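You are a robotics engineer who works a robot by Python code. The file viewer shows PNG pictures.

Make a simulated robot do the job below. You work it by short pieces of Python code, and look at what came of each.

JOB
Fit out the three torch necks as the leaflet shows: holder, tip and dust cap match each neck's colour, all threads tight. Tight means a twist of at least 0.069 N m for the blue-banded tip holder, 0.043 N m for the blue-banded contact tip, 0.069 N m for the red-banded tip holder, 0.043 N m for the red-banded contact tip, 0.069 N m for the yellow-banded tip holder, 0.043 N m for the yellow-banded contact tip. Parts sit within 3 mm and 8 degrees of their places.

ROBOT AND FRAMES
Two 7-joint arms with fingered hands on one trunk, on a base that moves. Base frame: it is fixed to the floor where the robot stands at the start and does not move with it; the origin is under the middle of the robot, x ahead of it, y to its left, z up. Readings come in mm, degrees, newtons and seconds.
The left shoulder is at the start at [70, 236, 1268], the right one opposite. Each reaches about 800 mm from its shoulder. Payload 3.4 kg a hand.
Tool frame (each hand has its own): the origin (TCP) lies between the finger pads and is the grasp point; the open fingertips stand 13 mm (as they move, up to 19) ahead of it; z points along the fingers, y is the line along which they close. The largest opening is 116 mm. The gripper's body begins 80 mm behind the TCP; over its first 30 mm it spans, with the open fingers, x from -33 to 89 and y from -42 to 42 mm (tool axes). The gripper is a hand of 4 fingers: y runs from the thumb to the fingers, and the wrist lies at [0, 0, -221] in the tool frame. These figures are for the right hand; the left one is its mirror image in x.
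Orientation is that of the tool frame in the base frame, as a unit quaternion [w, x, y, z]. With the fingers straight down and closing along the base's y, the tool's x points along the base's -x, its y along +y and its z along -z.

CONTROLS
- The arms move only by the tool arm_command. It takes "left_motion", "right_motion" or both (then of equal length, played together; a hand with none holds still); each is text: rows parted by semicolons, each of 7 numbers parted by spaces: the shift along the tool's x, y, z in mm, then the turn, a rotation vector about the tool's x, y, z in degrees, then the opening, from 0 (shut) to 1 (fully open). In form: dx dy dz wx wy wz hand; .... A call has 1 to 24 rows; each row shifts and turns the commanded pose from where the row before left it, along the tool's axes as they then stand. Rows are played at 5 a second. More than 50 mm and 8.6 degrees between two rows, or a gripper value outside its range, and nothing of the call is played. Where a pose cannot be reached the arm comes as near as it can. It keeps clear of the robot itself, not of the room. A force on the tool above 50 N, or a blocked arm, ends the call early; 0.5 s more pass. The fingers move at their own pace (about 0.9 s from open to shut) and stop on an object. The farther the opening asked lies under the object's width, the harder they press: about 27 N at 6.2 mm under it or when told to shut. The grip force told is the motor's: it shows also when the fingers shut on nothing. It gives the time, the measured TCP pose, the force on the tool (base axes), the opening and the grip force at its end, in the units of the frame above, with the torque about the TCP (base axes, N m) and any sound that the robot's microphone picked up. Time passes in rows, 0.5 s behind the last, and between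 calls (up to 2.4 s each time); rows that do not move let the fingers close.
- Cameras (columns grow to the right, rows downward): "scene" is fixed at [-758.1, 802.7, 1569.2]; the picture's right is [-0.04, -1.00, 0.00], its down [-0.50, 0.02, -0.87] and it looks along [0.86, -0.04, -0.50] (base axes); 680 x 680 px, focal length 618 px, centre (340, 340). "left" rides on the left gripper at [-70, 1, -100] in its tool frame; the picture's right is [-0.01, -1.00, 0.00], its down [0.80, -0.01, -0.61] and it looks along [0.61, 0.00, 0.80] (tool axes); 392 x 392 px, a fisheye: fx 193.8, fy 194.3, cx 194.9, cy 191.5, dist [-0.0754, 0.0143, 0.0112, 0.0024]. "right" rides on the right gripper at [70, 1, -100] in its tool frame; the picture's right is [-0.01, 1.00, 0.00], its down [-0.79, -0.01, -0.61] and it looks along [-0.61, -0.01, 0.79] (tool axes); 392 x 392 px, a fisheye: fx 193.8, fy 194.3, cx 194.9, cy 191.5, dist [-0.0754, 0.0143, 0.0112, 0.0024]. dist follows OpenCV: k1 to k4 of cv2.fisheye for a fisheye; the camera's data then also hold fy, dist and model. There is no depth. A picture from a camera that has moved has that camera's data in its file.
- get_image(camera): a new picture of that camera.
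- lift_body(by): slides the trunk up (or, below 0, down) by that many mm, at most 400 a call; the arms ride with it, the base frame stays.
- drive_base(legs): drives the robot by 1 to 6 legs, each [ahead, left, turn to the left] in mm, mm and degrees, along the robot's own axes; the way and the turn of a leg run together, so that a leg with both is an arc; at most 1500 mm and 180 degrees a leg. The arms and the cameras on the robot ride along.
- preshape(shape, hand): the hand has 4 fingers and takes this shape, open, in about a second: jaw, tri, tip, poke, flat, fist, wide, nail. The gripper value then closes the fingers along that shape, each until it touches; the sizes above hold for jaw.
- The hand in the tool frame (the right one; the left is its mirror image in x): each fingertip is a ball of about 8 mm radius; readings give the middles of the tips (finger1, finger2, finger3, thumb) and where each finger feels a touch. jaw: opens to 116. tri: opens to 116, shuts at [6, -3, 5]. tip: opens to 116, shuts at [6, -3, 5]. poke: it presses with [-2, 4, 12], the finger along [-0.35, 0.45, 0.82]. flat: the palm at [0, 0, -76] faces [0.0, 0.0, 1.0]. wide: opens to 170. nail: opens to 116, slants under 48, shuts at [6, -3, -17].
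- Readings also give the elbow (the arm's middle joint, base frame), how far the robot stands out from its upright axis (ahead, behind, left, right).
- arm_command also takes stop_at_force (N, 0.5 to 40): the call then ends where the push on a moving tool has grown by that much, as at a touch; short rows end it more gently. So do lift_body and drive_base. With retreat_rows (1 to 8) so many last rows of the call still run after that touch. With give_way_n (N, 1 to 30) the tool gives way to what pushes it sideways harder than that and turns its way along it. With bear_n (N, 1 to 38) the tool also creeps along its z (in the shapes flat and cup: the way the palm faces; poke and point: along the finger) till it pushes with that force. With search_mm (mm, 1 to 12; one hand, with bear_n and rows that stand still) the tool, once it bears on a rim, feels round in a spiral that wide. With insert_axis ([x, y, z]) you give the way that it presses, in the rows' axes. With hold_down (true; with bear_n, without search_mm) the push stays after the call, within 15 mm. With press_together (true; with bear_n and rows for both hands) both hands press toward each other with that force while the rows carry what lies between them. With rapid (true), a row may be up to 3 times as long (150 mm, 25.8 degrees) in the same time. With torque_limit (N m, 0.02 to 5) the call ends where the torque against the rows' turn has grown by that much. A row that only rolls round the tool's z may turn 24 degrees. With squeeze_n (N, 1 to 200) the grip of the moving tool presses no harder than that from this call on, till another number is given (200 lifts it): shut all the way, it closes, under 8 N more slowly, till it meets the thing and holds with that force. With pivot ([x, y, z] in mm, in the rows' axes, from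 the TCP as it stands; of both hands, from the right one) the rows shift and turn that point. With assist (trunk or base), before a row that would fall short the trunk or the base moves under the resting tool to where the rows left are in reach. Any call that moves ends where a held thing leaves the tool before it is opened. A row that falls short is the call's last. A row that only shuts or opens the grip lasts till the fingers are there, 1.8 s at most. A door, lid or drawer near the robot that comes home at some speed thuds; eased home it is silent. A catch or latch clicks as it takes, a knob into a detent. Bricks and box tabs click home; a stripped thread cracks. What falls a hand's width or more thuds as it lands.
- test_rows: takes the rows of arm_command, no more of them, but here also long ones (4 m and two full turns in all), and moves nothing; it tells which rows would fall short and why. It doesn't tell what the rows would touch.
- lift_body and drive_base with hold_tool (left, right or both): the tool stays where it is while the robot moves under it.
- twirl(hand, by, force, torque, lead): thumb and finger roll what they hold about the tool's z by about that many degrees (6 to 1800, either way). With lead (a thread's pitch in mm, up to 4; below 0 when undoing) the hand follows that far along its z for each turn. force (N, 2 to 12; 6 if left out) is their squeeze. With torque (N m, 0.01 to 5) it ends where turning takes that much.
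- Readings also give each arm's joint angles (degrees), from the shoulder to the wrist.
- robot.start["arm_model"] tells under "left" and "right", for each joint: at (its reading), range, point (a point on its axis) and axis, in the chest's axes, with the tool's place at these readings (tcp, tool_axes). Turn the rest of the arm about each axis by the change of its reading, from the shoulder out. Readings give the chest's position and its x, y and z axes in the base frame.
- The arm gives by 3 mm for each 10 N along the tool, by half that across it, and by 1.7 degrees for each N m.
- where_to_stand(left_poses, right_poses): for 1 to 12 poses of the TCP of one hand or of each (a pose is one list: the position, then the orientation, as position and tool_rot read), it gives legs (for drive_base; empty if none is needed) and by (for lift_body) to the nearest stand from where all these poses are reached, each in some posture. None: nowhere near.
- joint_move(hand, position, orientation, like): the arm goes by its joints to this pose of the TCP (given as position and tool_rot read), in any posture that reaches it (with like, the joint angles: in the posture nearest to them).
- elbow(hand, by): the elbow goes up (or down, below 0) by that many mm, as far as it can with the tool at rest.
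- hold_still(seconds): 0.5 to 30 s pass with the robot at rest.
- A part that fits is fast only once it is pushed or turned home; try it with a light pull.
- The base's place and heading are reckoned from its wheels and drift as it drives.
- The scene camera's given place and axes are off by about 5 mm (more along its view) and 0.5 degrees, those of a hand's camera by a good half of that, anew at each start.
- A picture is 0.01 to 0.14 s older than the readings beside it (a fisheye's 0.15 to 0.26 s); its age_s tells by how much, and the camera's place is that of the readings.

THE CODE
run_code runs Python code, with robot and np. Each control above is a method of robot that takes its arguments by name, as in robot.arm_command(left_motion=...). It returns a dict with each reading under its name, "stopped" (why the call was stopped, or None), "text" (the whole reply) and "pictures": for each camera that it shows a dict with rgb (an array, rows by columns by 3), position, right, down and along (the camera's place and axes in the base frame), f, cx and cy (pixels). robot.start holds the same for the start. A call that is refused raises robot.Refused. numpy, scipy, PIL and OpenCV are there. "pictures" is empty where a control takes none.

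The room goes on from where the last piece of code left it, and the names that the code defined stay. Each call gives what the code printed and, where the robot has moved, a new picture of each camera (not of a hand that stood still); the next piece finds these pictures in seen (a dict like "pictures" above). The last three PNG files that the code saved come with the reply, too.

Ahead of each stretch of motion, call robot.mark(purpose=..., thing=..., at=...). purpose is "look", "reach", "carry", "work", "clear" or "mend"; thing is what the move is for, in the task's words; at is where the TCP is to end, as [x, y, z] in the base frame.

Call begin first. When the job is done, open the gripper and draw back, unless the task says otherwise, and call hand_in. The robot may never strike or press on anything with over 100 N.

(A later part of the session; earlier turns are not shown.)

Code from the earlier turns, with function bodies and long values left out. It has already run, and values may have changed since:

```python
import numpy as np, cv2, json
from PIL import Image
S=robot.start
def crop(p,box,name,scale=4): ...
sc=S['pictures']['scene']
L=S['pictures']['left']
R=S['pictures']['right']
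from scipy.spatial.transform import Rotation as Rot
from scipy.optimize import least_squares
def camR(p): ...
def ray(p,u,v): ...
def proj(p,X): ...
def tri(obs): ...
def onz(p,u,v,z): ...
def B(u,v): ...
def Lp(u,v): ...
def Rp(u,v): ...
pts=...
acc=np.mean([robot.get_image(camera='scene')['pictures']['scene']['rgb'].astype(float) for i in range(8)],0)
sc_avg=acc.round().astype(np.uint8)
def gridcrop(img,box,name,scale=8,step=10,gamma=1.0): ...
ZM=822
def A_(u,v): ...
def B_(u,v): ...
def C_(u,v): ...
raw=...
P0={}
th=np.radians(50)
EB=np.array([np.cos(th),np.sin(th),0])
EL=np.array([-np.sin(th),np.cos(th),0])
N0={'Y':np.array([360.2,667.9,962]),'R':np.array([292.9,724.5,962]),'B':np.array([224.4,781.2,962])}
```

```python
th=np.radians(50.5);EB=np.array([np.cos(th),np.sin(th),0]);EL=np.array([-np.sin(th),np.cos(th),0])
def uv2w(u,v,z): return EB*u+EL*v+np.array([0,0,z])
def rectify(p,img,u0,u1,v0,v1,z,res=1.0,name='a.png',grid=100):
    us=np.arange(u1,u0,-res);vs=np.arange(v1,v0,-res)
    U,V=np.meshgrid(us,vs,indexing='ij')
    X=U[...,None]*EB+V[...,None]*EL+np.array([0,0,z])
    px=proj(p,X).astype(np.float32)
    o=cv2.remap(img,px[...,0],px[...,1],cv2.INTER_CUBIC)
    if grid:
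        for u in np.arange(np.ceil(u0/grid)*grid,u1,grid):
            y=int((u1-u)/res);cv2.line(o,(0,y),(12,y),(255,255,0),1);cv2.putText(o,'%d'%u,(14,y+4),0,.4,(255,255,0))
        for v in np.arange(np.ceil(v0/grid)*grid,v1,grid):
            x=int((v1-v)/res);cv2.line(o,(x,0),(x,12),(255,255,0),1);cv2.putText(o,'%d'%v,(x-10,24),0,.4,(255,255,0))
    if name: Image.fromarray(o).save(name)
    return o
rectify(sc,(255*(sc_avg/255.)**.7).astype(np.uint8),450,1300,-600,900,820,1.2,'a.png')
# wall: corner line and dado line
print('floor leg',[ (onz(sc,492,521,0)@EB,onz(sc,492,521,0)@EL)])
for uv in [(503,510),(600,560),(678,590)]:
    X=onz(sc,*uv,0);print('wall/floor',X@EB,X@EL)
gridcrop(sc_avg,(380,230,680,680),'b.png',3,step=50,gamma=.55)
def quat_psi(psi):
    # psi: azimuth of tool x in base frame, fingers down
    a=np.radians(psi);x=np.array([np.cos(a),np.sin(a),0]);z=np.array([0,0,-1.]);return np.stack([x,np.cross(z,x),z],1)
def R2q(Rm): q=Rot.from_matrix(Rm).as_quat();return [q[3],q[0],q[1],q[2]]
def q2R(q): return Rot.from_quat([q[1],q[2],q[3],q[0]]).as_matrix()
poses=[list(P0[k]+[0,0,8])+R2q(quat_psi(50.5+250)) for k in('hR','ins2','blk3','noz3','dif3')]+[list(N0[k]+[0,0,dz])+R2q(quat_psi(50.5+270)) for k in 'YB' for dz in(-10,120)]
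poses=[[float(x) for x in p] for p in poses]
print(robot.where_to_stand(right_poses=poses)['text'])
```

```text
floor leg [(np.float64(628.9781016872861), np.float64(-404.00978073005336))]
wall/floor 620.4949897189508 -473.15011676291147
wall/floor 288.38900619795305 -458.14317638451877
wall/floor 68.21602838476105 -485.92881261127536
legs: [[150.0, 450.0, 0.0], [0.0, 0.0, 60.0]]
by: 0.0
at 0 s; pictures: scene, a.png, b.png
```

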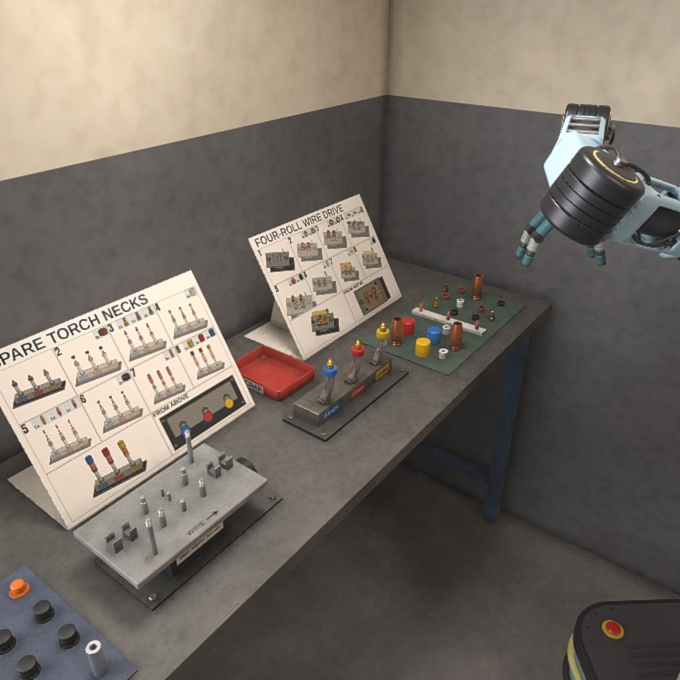

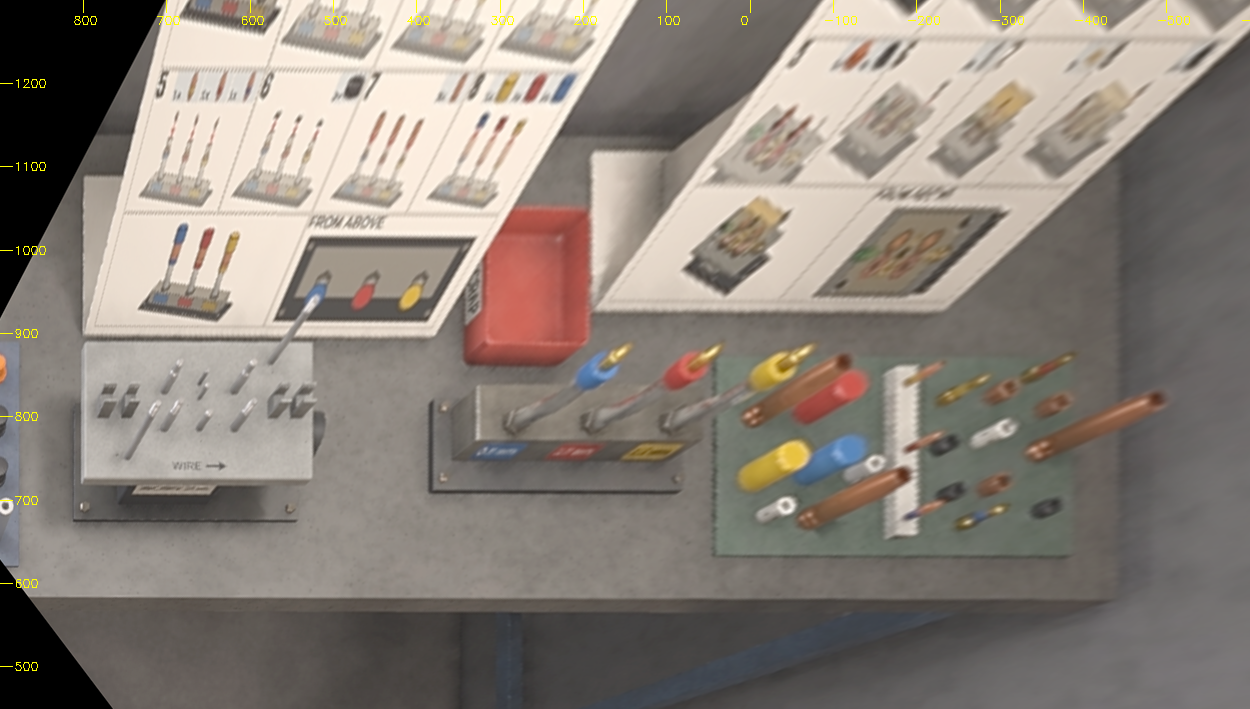

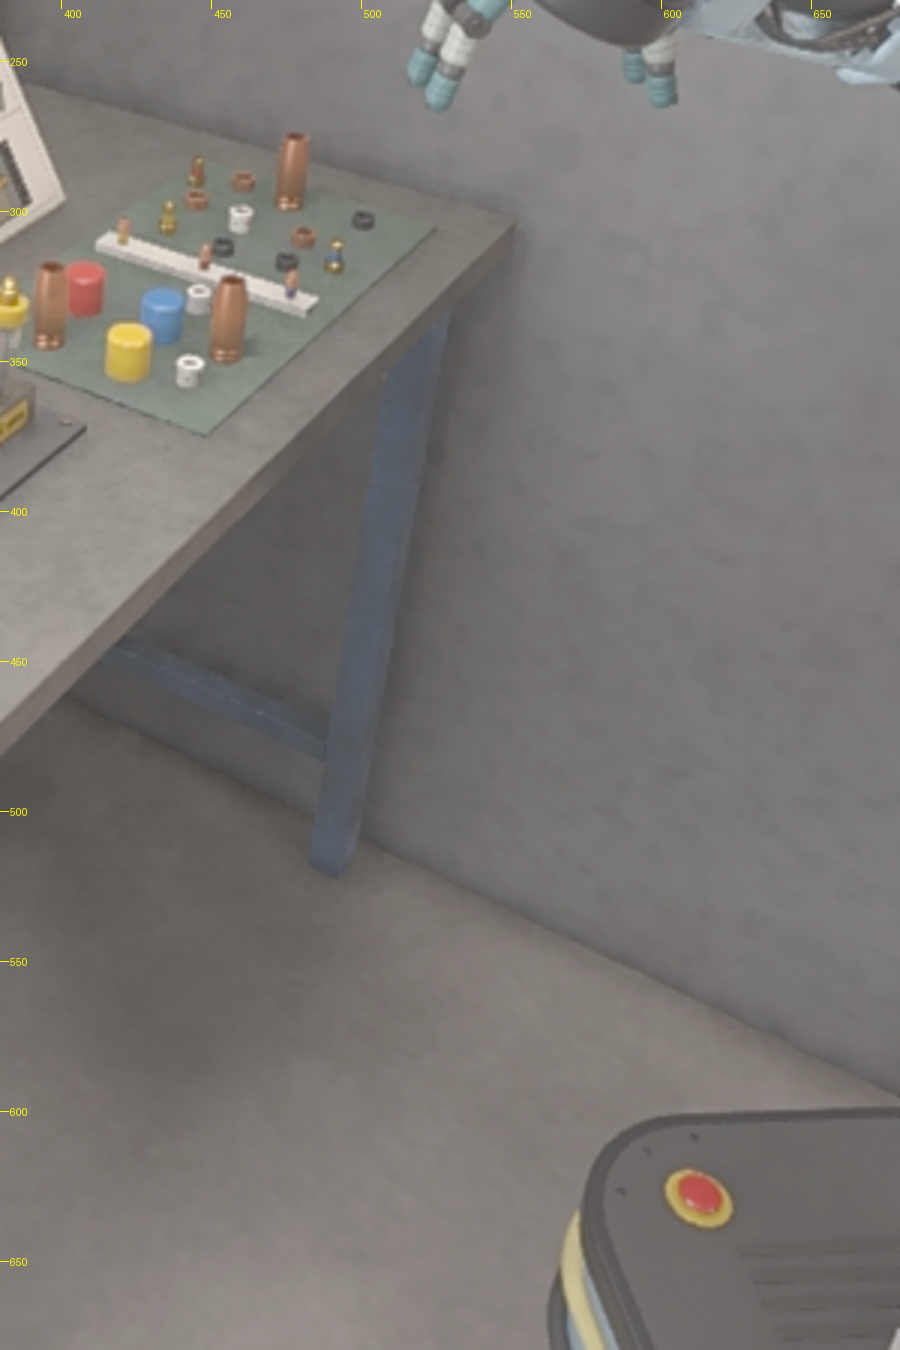

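```python
AM=S['arm_model']
def fk(side,q,allp=False):
    m=AM[side];Rm=np.eye(3);t=np.zeros(3);pts=[]
    for i in range(7):
        ax=np.array(m['axis'][i]);ax=ax/np.linalg.norm(ax);p=np.array(m['point'][i])
        pts.append(Rm@p+t)
        Ri=Rot.from_rotvec(ax*np.radians(q[i]-m['at'][i])).as_matrix()
        t=t+Rm@(p-Ri@p);Rm=Rm@Ri
    T=np.array(m['tool_axes']).T
    return (Rm@np.array(m['tcp'])+t,Rm@T,pts) if allp else (Rm@np.array(m['tcp'])+t,Rm@T)
def ik(side,X,Rt,q0,w=0.02):
    rg=np.array(AM[side]['range']);mid=rg.mean(1);q0=np.clip(q0,rg[:,0]+1e-3,rg[:,1]-1e-3)
    def f(q):
        p,Rm=fk(side,q)
        return np.r_[p-X,np.degrees(Rot.from_matrix(Rt.T@Rm).as_rotvec())*3,w*(q-q0)*.3,w*30*((q-mid)/(rg[:,1]-mid))**3]
    r=least_squares(f,q0,bounds=(rg[:,0],rg[:,1]));return r.x,np.linalg.norm(r.fun[:6])
UV={k:np.array([X@EB,X@EL,X[2]]) for k,X in {**P0,**N0}.items()}
print({k:v.round().tolist() for k,v in UV.items()})
for (uc,vc) in [(380,190),(400,160)]:
  print('stand',uc,vc)
  q=np.array(AM['right']['at'])
  for k,dz,psi in [('ins3',60,230),('ins3',5,230),('ins2',5,230),('hR',10,250),('blk3',5,270),('dif3',5,270),('Y',-10,270),('Y',120,270),('B',-10,270),('B',120,270),('B',-10,230),('B',-10,320)]:
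    X=UV[k]+[-uc,-vc,dz-1268]
    for it in range(2): q,e=ik('right',X,quat_psi(psi),q)
    print(k,dz,psi,q.round(),'err %.1f'%e,'elbow',(fk('right',q,1)[2][3]+[uc,vc,1268]).round())
```

```text
{'ins1': [823.0, -289.0, 822.0], 'ins2': [808.0, -350.0, 822.0], 'ins3': [713.0, -280.0, 822.0], 'hR': [847.0, -331.0, 822.0], 'hY': [820.0, -229.0, 822.0], 'hB': [670.0, -252.0, 822.0], 'dif1': [770.0, -270.0, 822.0], 'dif2': [729.0, -120.0, 822.0], 'dif3': [680.0, -14.0, 822.0], 'blk1': [761.0, -222.0, 822.0], 'blk2': [704.0, -230.0, 822.0], 'blk3': [686.0, -344.0, 822.0], 'noz1': [757.0, -341.0, 822.0], 'noz2': [675.0, -67.0, 822.0], 'noz3': [798.0, -0.0, 822.0], 'cR': [805.0, -65.0, 822.0], 'cB': [732.0, -64.0, 822.0], 'cY': [725.0, 1.0, 822.0], 'tY': [830.0, -168.0, 832.0], 'tR': [751.0, -169.0, 832.0], 'tB': [671.0, -168.0, 832.0], 'Y': [744.0, 147.0, 962.0], 'R': [745.0, 235.0, 962.0], 'B': [746.0, 324.0, 962.0]}
stand 380 190
ins3 60 230 [ 67.  94. -98. 107. -99.  60.  56.] err 0.0 elbow [ 455. -323. 1260.]
ins3 5 230 [  46.   87.  -86.  100. -101.   52.   56.] err 0.0 elbow [ 480. -320. 1241.]
ins2 5 230 [ 50.  70. -78.  65. -92.  61.  34.] err 0.0 elbow [ 546. -294. 1194.]
hR 10 250 [ 55.  62. -78.  58. -93.  65.  15.] err 0.0 elbow [ 577. -276. 1184.]
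blk3 5 270 [ 35.  92. -78.  93. -91.  47.   2.] err 0.0 elbow [ 464. -322. 1256.]
dif3 5 270 [  42.   61.  -85.  124. -131.   74.   69.] err 0.0 elbow [ 556. -273. 1152.]
Y -10 270 [  80.   28.  -98.  113. -103.   82.   87.] err 0.0 elbow [ 699. -151. 1221.]
Y 120 270 [106.  28. -99. 116. -78.  83.  86.] err 0.0 elbow [ 694. -152. 1334.]
B -10 270 [  83.  -10. -101.   78.  -95.   79.   89.] err 0.0 elbow [ 711.   26. 1232.]
B 120 270 [104.  -9. -97.  81. -75.  84.  88.] err 0.0 elbow [ 708.   22. 1328.]
B -10 230 [  83.  -10. -101.   78.  -95.   79.  129.] err 0.0 elbow [ 711.   26. 1231.]
B -10 320 [  83.  -10. -100.   78.  -95.   80.   39.] err 0.0 elbow [ 711.   26. 1229.]
stand 400 160
ins3 60 230 [  65.   96.  -98.  115. -103.   59.   62.] err 0.0 elbow [ 465. -353. 1265.]
ins3 5 230 [  44.   89.  -86.  108. -106.   51.   65.] err 0.0 elbow [ 492. -351. 1246.]
ins2 5 230 [ 46.  75. -77.  77. -95.  60.  43.] err 0.0 elbow [ 546. -334. 1204.]
hR 10 250 [ 51.  67. -77.  71. -97.  64.  24.] err 0.0 elbow [ 575. -319. 1190.]
blk3 5 270 [ 32.  95. -78. 102. -96.  44.  10.] err 0.0 elbow [ 475. -353. 1269.]
dif3 5 270 [  43.   57.  -89.  127. -135.   76.   75.] err 0.0 elbow [ 588. -290. 1139.]
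Y -10 270 [  81.   22.  -99.  113. -103.   82.   92.] err 0.0 elbow [ 729. -154. 1223.]
Y 120 270 [107.  22. -98. 115. -77.  82.  91.] err 0.0 elbow [ 722. -155. 1340.]
B -10 270 [  81.  -16. -100.   74.  -96.   81.   91.] err 0.0 elbow [ 720.   24. 1225.]
B 120 270 [103. -15. -95.  76. -75.  85.  90.] err 0.0 elbow [ 719.   21. 1324.]
B -10 230 [ 81. -16. -99.  74. -97.  81. 131.] err 0.0 elbow [ 720.   24. 1223.]
B -10 320 [ 80. -16. -99.  74. -97.  82.  41.] err 0.0 elbow [ 720.   24. 1221.]
at 0 s; pictures: none, as the robot has not moved
```

```python
for uv,z in [((150,90),0),((120,115),250),((95,137),450),((30,145),500)]:
    X=onz(R,*uv,z);print('extinguisher',X,X@EB,X@EL)
goal=uv2w(385,200,0)[:2]-np.array(S['robot x, y, heading'][:2]);t=np.radians(50.5)
V=np.array([[np.sin(t),-(1-np.cos(t))],[1-np.cos(t),np.sin(t)]])/t
leg=np.linalg.solve(V,goal);print(leg)
robot.mark(purpose='reach',thing='parts on the mat beside the torch necks',at=[float(x) for x in uv2w(385+285,209,1222)])
r=robot.drive_base(legs=[[float(leg[0]),float(leg[1]),50.5]])
print(r['text'])
```

```text
extinguisher [ 351.7 -295.     0. ] -3.9784857868539176 -459.02347292682964
extinguisher [ 456.7 -434.4  250. ] -44.67639437047331 -628.7456479424951
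extinguisher [ 510.9 -518.8  450. ] -75.38289712087521 -724.250774246319
extinguisher [  463.2 -1026.2   500. ] -497.2434431801102 -1010.1950349898011
[274.7 356.6]
t: 3.5
left_position: [-36.7, 859.1, 1156.9]
left_tool_rot: [0.0, -0.424, 0.906, -0.002]
left_force: [-0.2, 1.1, 1.3]
left_ft_torque: [0.01, 0.01, 0.01]
left_grip_width: 115.6
left_gripper_force: 0.0
left_shape: jaw
left_fingertips: [[-18.9, 65.3, 5.1], [19.1, 65.9, 5.9], [18.8, -66.3, 5.2], [-19.7, -66.2, 5.2]]
left_joint angles: [62.5, 124.6, -42.5, 141.4, -61.6, 92.5, -66.2]
left_elbow: [-299.0, 701.1, 1350.9]
right_position: [270.2, 656.6, 1221.9]
right_tool_rot: [-0.001, -0.424, 0.906, -0.001]
right_force: [-0.3, -0.5, -0.2]
right_ft_torque: [0.02, -0.02, 0.04]
right_grip_width: 115.8
right_gripper_force: 0.1
right_shape: jaw
right_fingertips: [[19.1, 65.9, 5.3], [-18.5, 65.6, 5.1], [-18.6, -65.7, 5.6], [19.0, -66.1, 4.7]]
right_joint angles: [146.0, 16.8, -104.4, 112.7, -38.0, 77.3, 172.4]
right_elbow: [459.8, 422.1, 1489.5]
trunk travel left (down, up): [-775.0, 165.0]
robot x, y, heading: [92.3, 430.1, 50.4]
stands out: [340.0, 263.0, 547.0, 346.0]
chest position: [93.1, 434.1, 1268.9]
chest axes: [[0.6405, 0.768, -0.0007], [-0.768, 0.6405, -0.0007], [0.0, 0.001, 1.0]]
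at 4 s; pictures: scene, right, left
```

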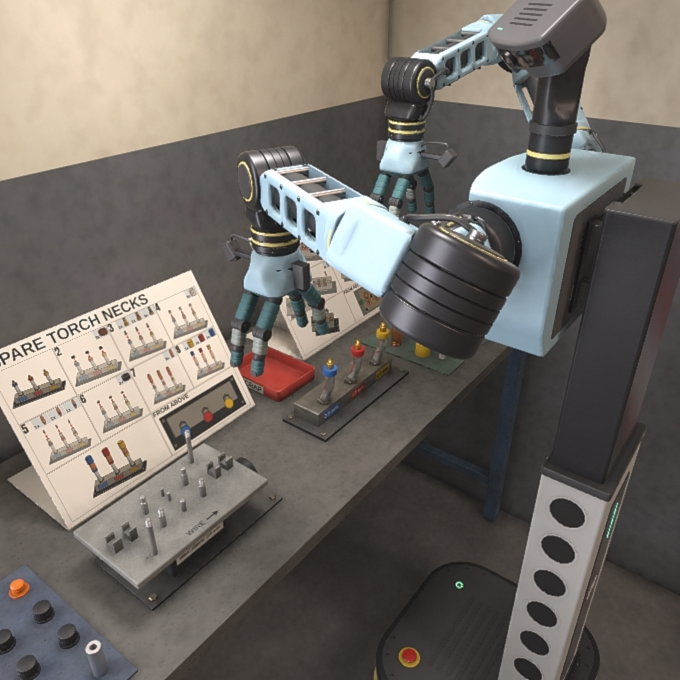

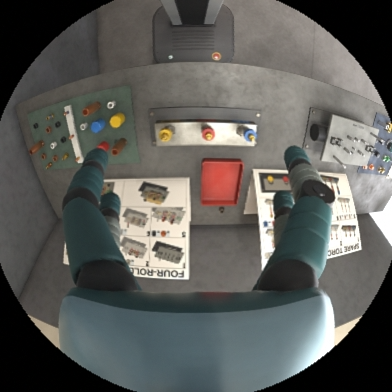

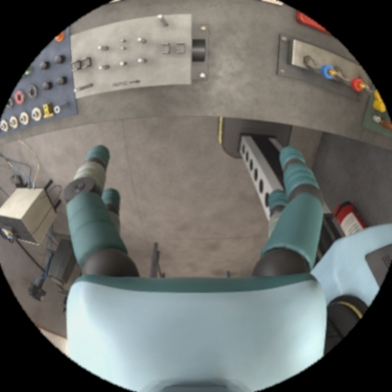

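```python
RB=np.stack([EB,EL,[0,0,1.]],1)   # bench->base
def w2b(X): return np.asarray(X,float)@RB
def b2w(X): return RB@np.asarray(X,float)
def bcam(p):
    q=dict(p)
    for k in('position','right','down','along'): q[k]=w2b(p[k])
    return q
LOG=[];ST={}
def upd(r):
    if 'right_position' in r:
        ST.clear();ST.update({k:v for k,v in r.items() if k!='pictures'})
    return r
def pose(side='right'): return w2b(ST[side+'_position']),RB.T@q2R(ST[side+'_tool_rot'])
def snap(tag='',cam='right',n=3):
    ps=[robot.get_image(camera=cam)['pictures'][cam] for i in range(n)]
    p=bcam(ps[-1]);p['rgb']=np.mean([x['rgb'].astype(float) for x in ps],0).round().astype(np.uint8)
    p['tag']=tag;p['cam']=cam;p['st']=dict(ST);LOG.append(p);p['i']=len(LOG)-1
    return p
def show(side='right'):
    X,Rm=pose(side);psi=np.degrees(np.arctan2(Rm[1,0],Rm[0,0]))%360
    print('t',ST['t'],'tcp',X,'psi %.1f'%psi,'tilt',np.degrees(Rm[:2,2]).round(2),'F',w2b(ST[side+'_force']),'T',np.round(w2b(ST[side+'_ft_torque']),3).tolist(),'w',ST[side+'_grip_width'],'gf',ST[side+'_gripper_force'],'stop',ST['stopped'])
    print('  tips',ST[side+'_fingertips'],'q',ST[side+'_joint angles'],'elbow',w2b(ST[side+'_elbow']).round())
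    known=('t:','left_','right_position','right_tool_rot','right_force','right_ft_torque','right_grip_width','right_gripper_force','right_shape','right_fingertips','right_joint','right_elbow','trunk travel','robot x','stands out','chest ')
    for l in ST['text'].split('\n'):
        if not l.startswith(known): print('  >',l)
upd(r)
p0=snap('stand');pl0=snap('stand','left')
robot.mark(purpose='reach',thing='brown insulator ring',at=[float(x) for x in b2w([713,-280,830])])
upd(robot.preshape(shape='tip',hand='right'));show()
p1=snap('stand tip')
gridcrop(p0,(10,80,150,180),'a.png',9)
gridcrop(p0,(140,95,280,160),'b.png',9)
crop(p1,(0,0,392,392),'c.png',3)
```

```text
t 4.5 tcp [ 677.8  211.  1221.5] psi 179.7 tilt [-0.1 -0.1] F [ 0.3 -0.2  0. ] T [0.028, -0.003, 0.0] w 115.8 gf 0.0 stop None
  tips [[19.1, 65.9, 5.3], [-18.5, 65.6, 5.1], [-18.6, -65.7, 5.6], [19.0, -66.1, 4.7]] q [146.0, 16.7, -104.4, 112.6, -38.0, 77.3, 172.4] elbow [ 618.  -86. 1490.]
at 4 s; pictures: scene, a.png, b.png, c.png
```

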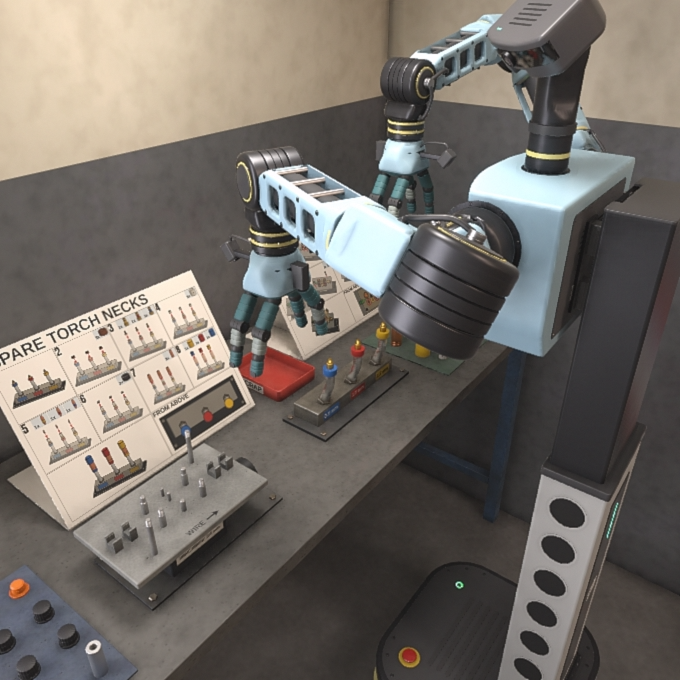

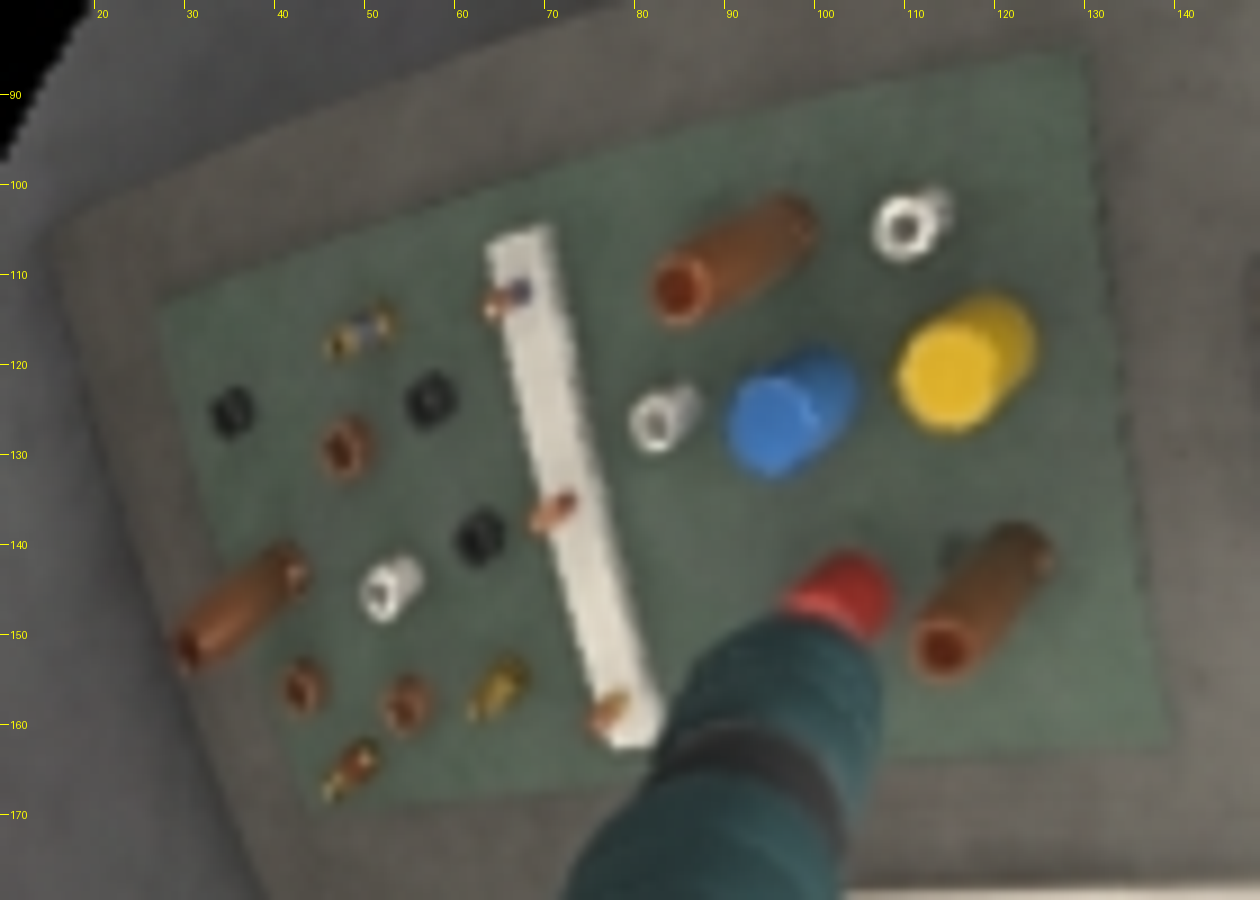

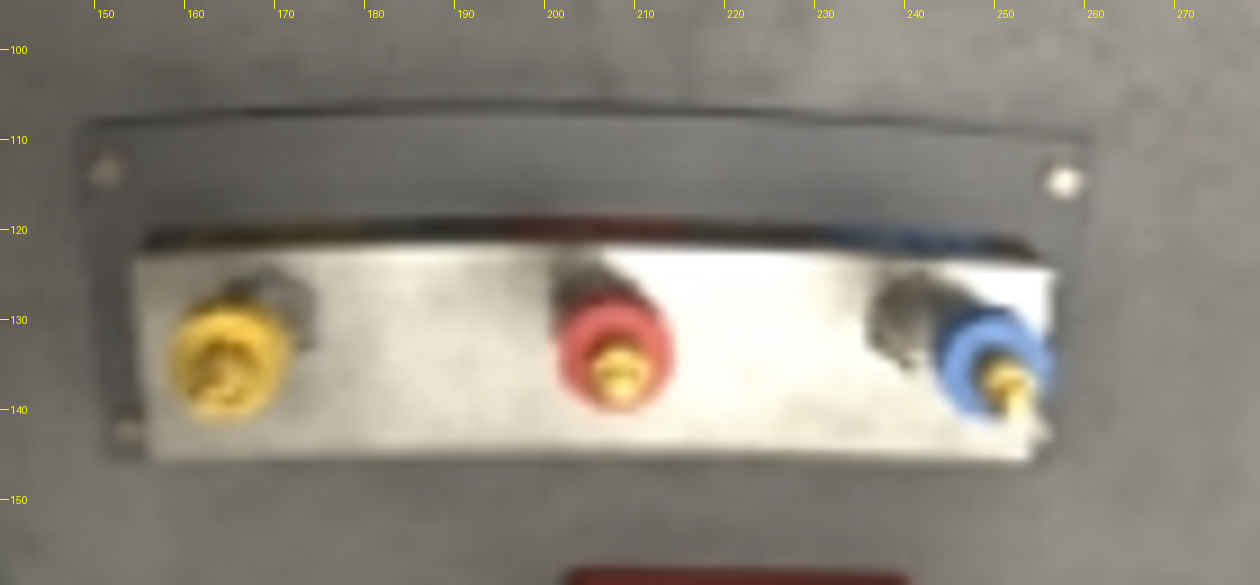

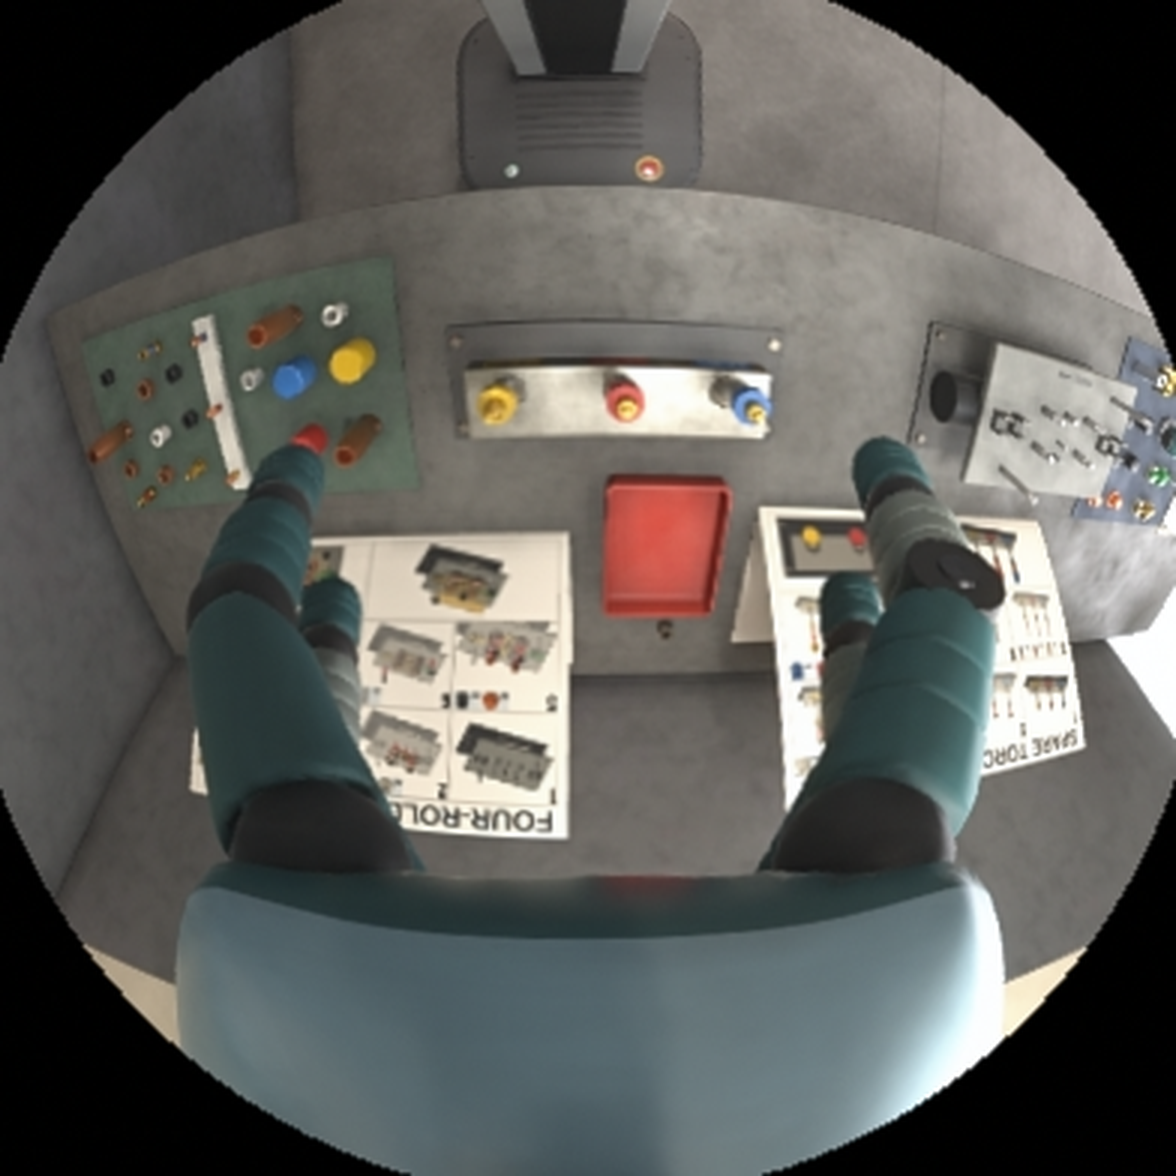

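```python
def psi_of(Rm): return np.degrees(np.arctan2(Rm[1,0],Rm[0,0]))%360
HAND={'right':1.0,'left':1.0}
def rounded(pts,rad):
    pts=[np.array(p,float) for p in pts];out=[pts[0]]
    for i in range(1,len(pts)-1):
        a,b,c=pts[i-1],pts[i],pts[i+1];la=np.linalg.norm(a-b);lc=np.linalg.norm(c-b)
        if la<1e-6 or lc<1e-6: continue
        ra=min(rad,la*(0.5 if i>1 else .7));rc=min(rad*1.5,lc*(0.5 if i<len(pts)-2 else .7))
        s=b+(a-b)/la*ra;e=b+(c-b)/lc*rc
        for t in np.linspace(0,1,12): out.append((1-t)**2*s+2*t*(1-t)*b+t*t*e)
    out.append(pts[-1]);return np.array(out)
def plan(wps,psi=None,hand=None,vmax=45,v0=12,v1=10,acc=14,rad=35,turn=(0,1),hwin=(0,1),side='right',Rend=None,start=None):
    X0,R0=start if start is not None else pose(side)
    P=rounded([X0]+list(wps),rad);s=np.r_[0,np.cumsum(np.linalg.norm(np.diff(P,axis=0),axis=1))];Ltot=s[-1]
    R1=Rend if Rend is not None else (quat_psi(psi) if psi is not None else R0)
    rv=Rot.from_matrix(R0.T@R1).as_rotvec();ang=np.degrees(np.linalg.norm(rv))
    for n in range(1,25):
        k=np.arange(n);cap=np.minimum(vmax,np.minimum(v0+acc*k,v1+acc*(n-1-k)))
        if cap.sum()<Ltot: continue
        ss=np.r_[0,np.cumsum(cap*Ltot/cap.sum())]
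        fr=ss/Ltot if Ltot>1e-6 else np.linspace(0,1,n+1)
        ft=np.clip((fr-turn[0])/(turn[1]-turn[0]),0,1)
        # spread the turn evenly over the rows inside the window
        act=np.diff(ft)>1e-6;ft=np.r_[0,np.cumsum(act)/act.sum()]
        if np.diff(ft).max()*ang<=8.4: break
    else: raise ValueError('too long')
    h0=HAND[side];h1=h0 if hand is None else hand
    fh=np.clip((fr-hwin[0])/(hwin[1]-hwin[0]),0,1)
    rows=[];Xp,Rp_=X0,R0
    for i in range(1,n+1):
        X=np.array([np.interp(ss[i],s,P[:,j]) for j in range(3)]);Rm=R0@Rot.from_rotvec(rv*ft[i]).as_matrix()
        rows.append(np.r_[Rp_.T@(X-Xp),np.degrees(Rot.from_matrix(Rp_.T@Rm).as_rotvec()),h0+(h1-h0)*fh[i]]);Xp,Rp_=X,Rm
    return rows
def txt(rows): return '; '.join(' '.join('%.3f'%x for x in r[:6])+' %.4f'%r[6] for r in rows)
def play(rows,side='right',quiet=False,**kw):
    r=upd(robot.arm_command(**{side+'_motion':txt(rows)},**kw));HAND[side]=float(rows[-1][6])
    if not quiet: show(side)
    return r
def mark(purpose,thing,at): robot.mark(purpose=purpose,thing=thing,at=[float(x) for x in b2w(at)])
rows=plan([[700,-120,1020]],psi=235,hand=0.45,v1=20)
print(len(rows),robot.test_rows(right_motion=txt(rows))['text'])
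mark('reach','brown insulator ring',[713,-280,830])
play(rows)
p=snap('way in 1');crop(p,(0,0,392,392),'a.png',3)
```

```text
11 every row is in reach
right fingertips at the last pose, as now bent (base frame): [[480.0, 426.0, 1015.0], [470.0, 463.0, 1015.0], [597.0, 498.0, 1015.0], [608.0, 462.0, 1015.0]]
t 7.2 tcp [ 700.5 -121.2 1018.6] psi 235.0 tilt [0.1 0.2] F [-0.6  0.6  0.1] T [-0.003, -0.028, -0.01] w 42.2 gf 0.1 stop None
  tips [[18.1, 26.0, 3.4], [-19.2, 26.2, 4.0], [-19.3, -26.5, 3.3], [19.3, -29.5, 3.8]] q [119.4, 97.6, -124.8, 139.6, -96.7, 89.0, 77.9] elbow [ 457. -306. 1251.]
  > right joints allow a turn about the tool's z of: [90.0, -250.0]
at 7 s; pictures: scene, right, a.png
```

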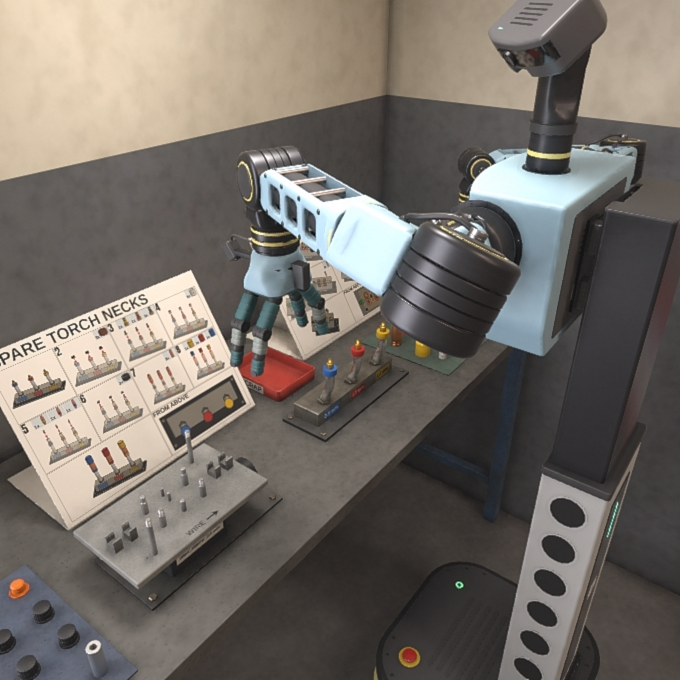

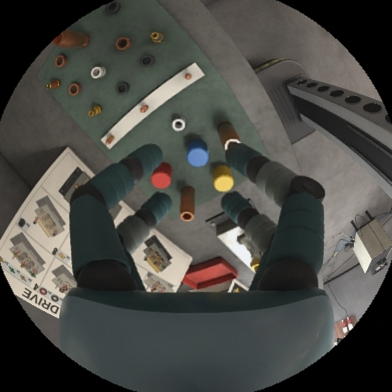

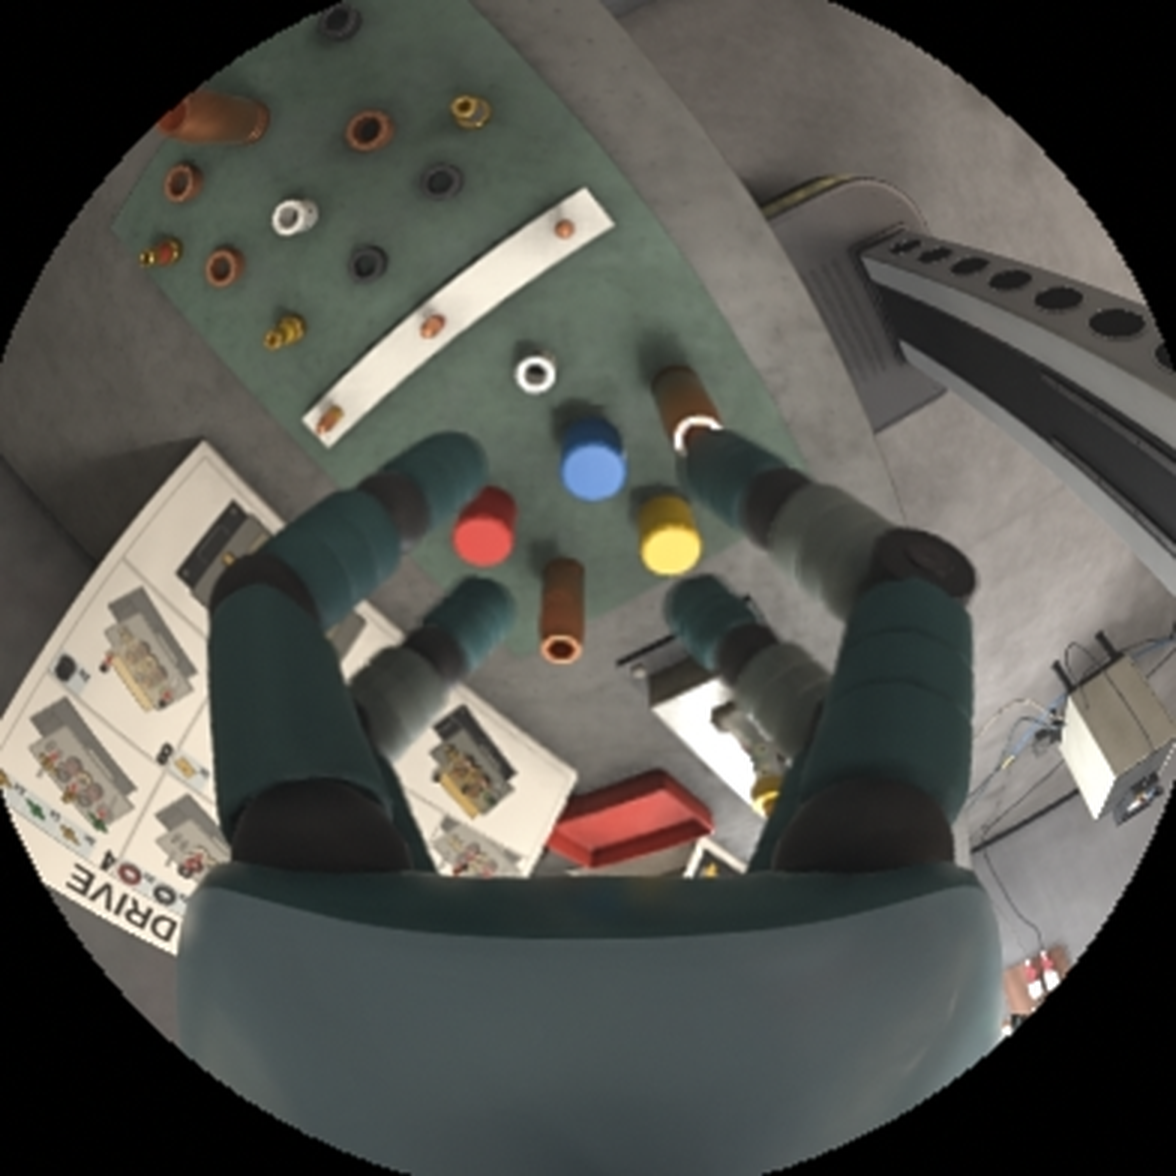

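```python
p2=p
def C3(u,v): return (u/3-.5+0,v/3-.5+0)
def G0(u,v): return (10+u/9-.5,80+v/9-.5)
obs={'ins3':(G0(343,450),C3(368,130)),'ins1':(G0(406,707),C3(222,268)),'ins2':(G0(299,690),C3(180,183)),
'dif1':(G0(381,594),C3(288,217)),'dif2':(G0(656,424),C3(535,374)),'blk1':(G0(478,540),C3(366,264)),'blk2':(G0(429,402),C3(440,182)),'blk3':(G0(230,414),C3(337,20)),
'hB':(G0(336,348),C3(463,106)),'hY':(G0(478,712),C3(272,340)),'hR':(G0(331,792),C3(146,261)),
'cB':(G0(772,424),C3(593,470)),'cY':(G0(949,377),C3(670,546)),'noz3':(G0(944,650),C3(561,649)),'noz2':(G0(678,290),C3(697,434))}
for k,(a,b) in obs.items():
    X,e=tri([(p0,*a),(p2,*b)]);print(k,X,e,'scene',UV[k][:2])
```

```text
ins3 [ 714.7 -282.1  830.9] [array([0. , 0.3]), array([ 0.6, -0.5])] scene [ 713.3 -280.2]
ins1 [ 825.  -289.5  832.5] [array([-0.1,  0.4]), array([ 0.8, -0.5])] scene [ 823.3 -288.9]
ins2 [ 808.2 -349.7  835.5] [array([-0.1,  0.4]), array([ 0.8, -0.5])] scene [ 807.5 -349.5]
dif1 [ 772.8 -275.   839.8] [array([-0. ,  0.4]), array([ 0.7, -0.5])] scene [ 770.1 -269.9]
dif2 [ 730.8 -121.   838.7] [array([0. , 0.2]), array([ 0.3, -0.2])] scene [ 729.5 -119.6]
blk1 [ 763.  -224.5  828.6] [array([-0. ,  0.3]), array([ 0.5, -0.4])] scene [ 760.7 -221.9]
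blk2 [ 706.5 -232.8  827.2] [array([0. , 0.4]), array([ 0.6, -0.5])] scene [ 704.2 -229.9]
blk3 [ 688.2 -351.3  823.8] [array([0.1, 0.4]), array([ 0.6, -0.7])] scene [ 685.7 -343.6]
hB [ 672.1 -252.9  849.8] [array([0.1, 0.2]), array([ 0.4, -0.4])] scene [ 670.2 -251.6]
hY [ 821.2 -229.6  852. ] [array([-0.,  0.]), array([ 0., -0.])] scene [ 819.5 -228.9]
hR [ 844.  -325.5  858.6] [array([-0. ,  0.1]), array([ 0.2, -0.2])] scene [ 846.8 -330.7]
cB [734.5 -65.8 853.7] [array([0. , 0.3]), array([ 0.4, -0.3])] scene [732.  -63.9]
cY [727.9  -1.7 852.1] [array([-0. , -0.1]), array([-0.1,  0.1])] scene [725.    1.3]
noz3 [801.4  -2.2 889.8] [array([-0. ,  0.1]), array([ 0.1, -0.1])] scene [798.2  -0.1]
noz2 [678.1 -69.4 888. ] [array([-0.,  0.]), array([-0.,  0.])] scene [675.4 -66.5]
at 7 s; pictures: none, as the robot has not moved
```

```python
rows=plan([[716,-255,925]],psi=235,hand=0.28,v0=20,v1=12)
play(rows)
p3=snap('over ins3');crop(p3,(0,0,392,392),'a.png',3)
```

```text
t 9.1 tcp [ 716.2 -256.   925.7] psi 235.0 tilt [-0.2 -0. ] F [ 0.6 -0.4 -0.1] T [0.001, 0.014, -0.02] w 31.6 gf 0.0 stop None
  tips [[19.7, 23.8, 5.3], [-18.7, 23.8, 5.2], [-18.9, -24.3, 4.6], [18.8, -23.6, 4.6]] q [103.2, 102.0, -123.8, 115.3, -101.9, 72.6, 50.6] elbow [ 428. -306. 1247.]
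  > right joints allow a turn about the tool's z of: [120.0, -220.0]
at 9 s; pictures: scene, right, a.png
```

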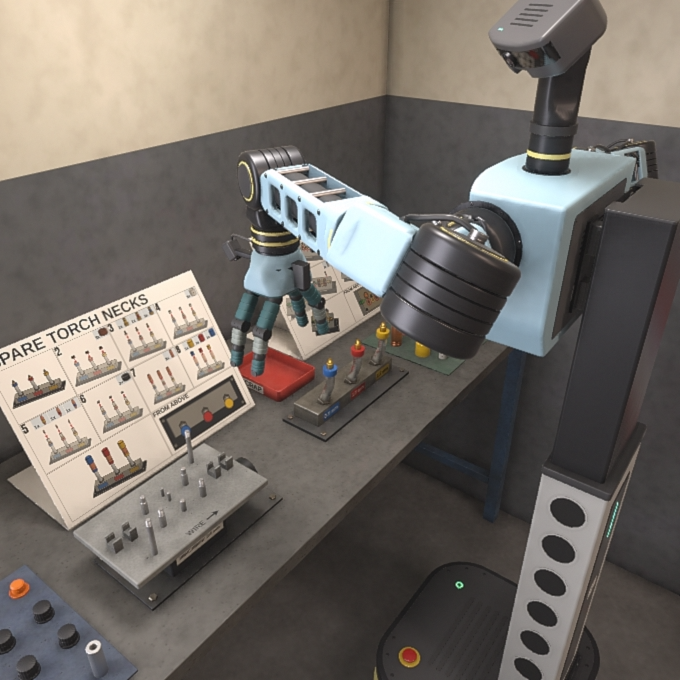

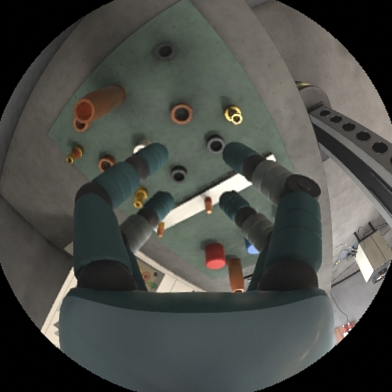

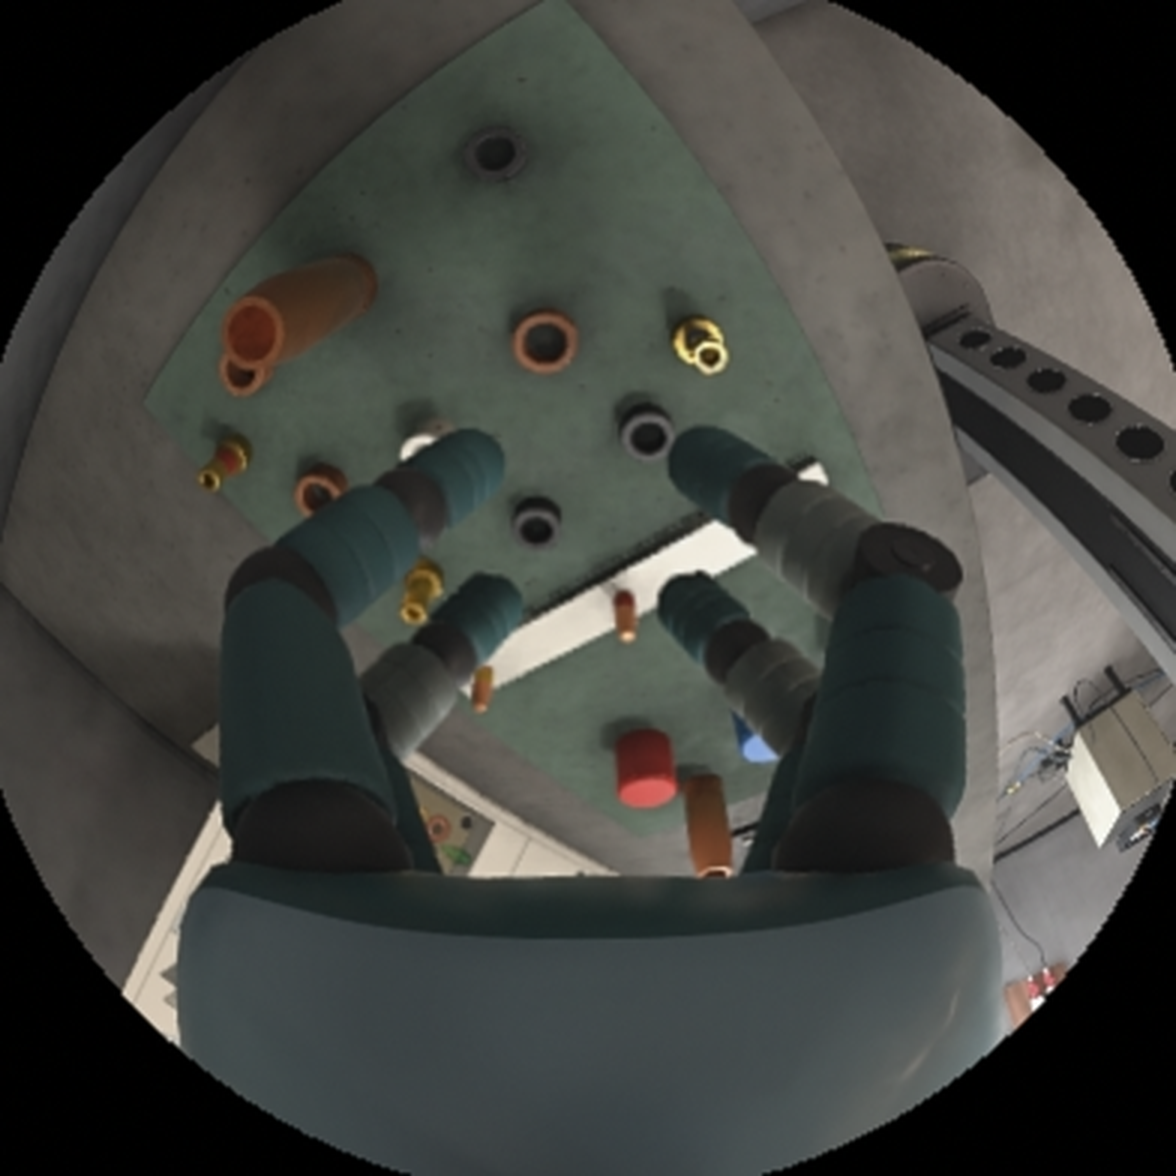

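```python
from scipy.ndimage import map_coordinates, gaussian_filter
from scipy.optimize import minimize
from PIL import ImageDraw
def tpose(p):
    s=p['st'];side=p['cam'];return w2b(s[side+'_position']),RB.T@q2R(s[side+'_tool_rot'])
for p in (p0,p1,p2,p3):
    X,Rm=tpose(p);print((p['position']-X)@Rm,np.round(Rm.T@camR(p),4).tolist())
def topview(p,c,half=20,sc_=8,gamma=.75):
    n=int(half*2*sc_);g=(np.arange(n)+.5)/sc_-half
    U,V=np.meshgrid(c[0]-g,c[1]-g,indexing='ij');X=np.stack([U,V,np.full_like(U,c[2])],-1)
    px=proj(p,X).astype(np.float32)
    o=cv2.remap((255*(p['rgb']/255.)**gamma).astype(np.uint8),px[...,0],px[...,1],cv2.INTER_CUBIC)
    for d in range(-half//5*5,half+1,5):
        k=int((d+half)*sc_);L_=8 if d else 20
        cv2.line(o,(k,0),(k,L_),(255,255,0));cv2.line(o,(0,k),(L_,k),(255,255,0));cv2.line(o,(k,n-L_),(k,n),(255,255,0));cv2.line(o,(n-L_,k),(n,k),(255,255,0))
    return o
def sheet(ims,cols,name):
    h=max(i.shape[0] for i in ims);w=max(i.shape[1] for i in ims);rows_=(len(ims)+cols-1)//cols
    o=np.zeros((rows_*(h+2),cols*(w+2),3),np.uint8)
    for k,i in enumerate(ims): o[k//cols*(h+2):k//cols*(h+2)+i.shape[0],k%cols*(w+2):k%cols*(w+2)+i.shape[1]]=i
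    Image.fromarray(o).save(name)
ims=[]
for pp in (p2,p3):
  for c in ([714.7,-282,831],[706.5,-232.8,829],[672,-253,850],[759,-344,889]): ims.append(topview(pp,c))
sheet(ims,4,'a.png')
gridcrop(p3,(60,80,260,250),'b.png',7,gamma=.7)
```

```text
[ 71.8   2.  -97.7] [[-0.0078, -0.7938, -0.6082], [1.0, -0.0062, -0.0047], [0.0, -0.6081, 0.7938]]
[ 69.8   1.8 -96. ] [[-0.0093, -0.7943, -0.6074], [0.9999, -0.0068, -0.0063], [0.0008, -0.6075, 0.7944]]
[ 68.8   1.1 -98.5] [[-0.0072, -0.7955, -0.6059], [1.0, -0.0048, -0.0054], [0.0014, -0.6059, 0.7956]]
[ 69.5   1.9 -97.4] [[-0.009, -0.7957, -0.6056], [1.0, -0.0054, -0.0078], [0.003, -0.6057, 0.7957]]
at 9 s; pictures: a.png, b.png
```

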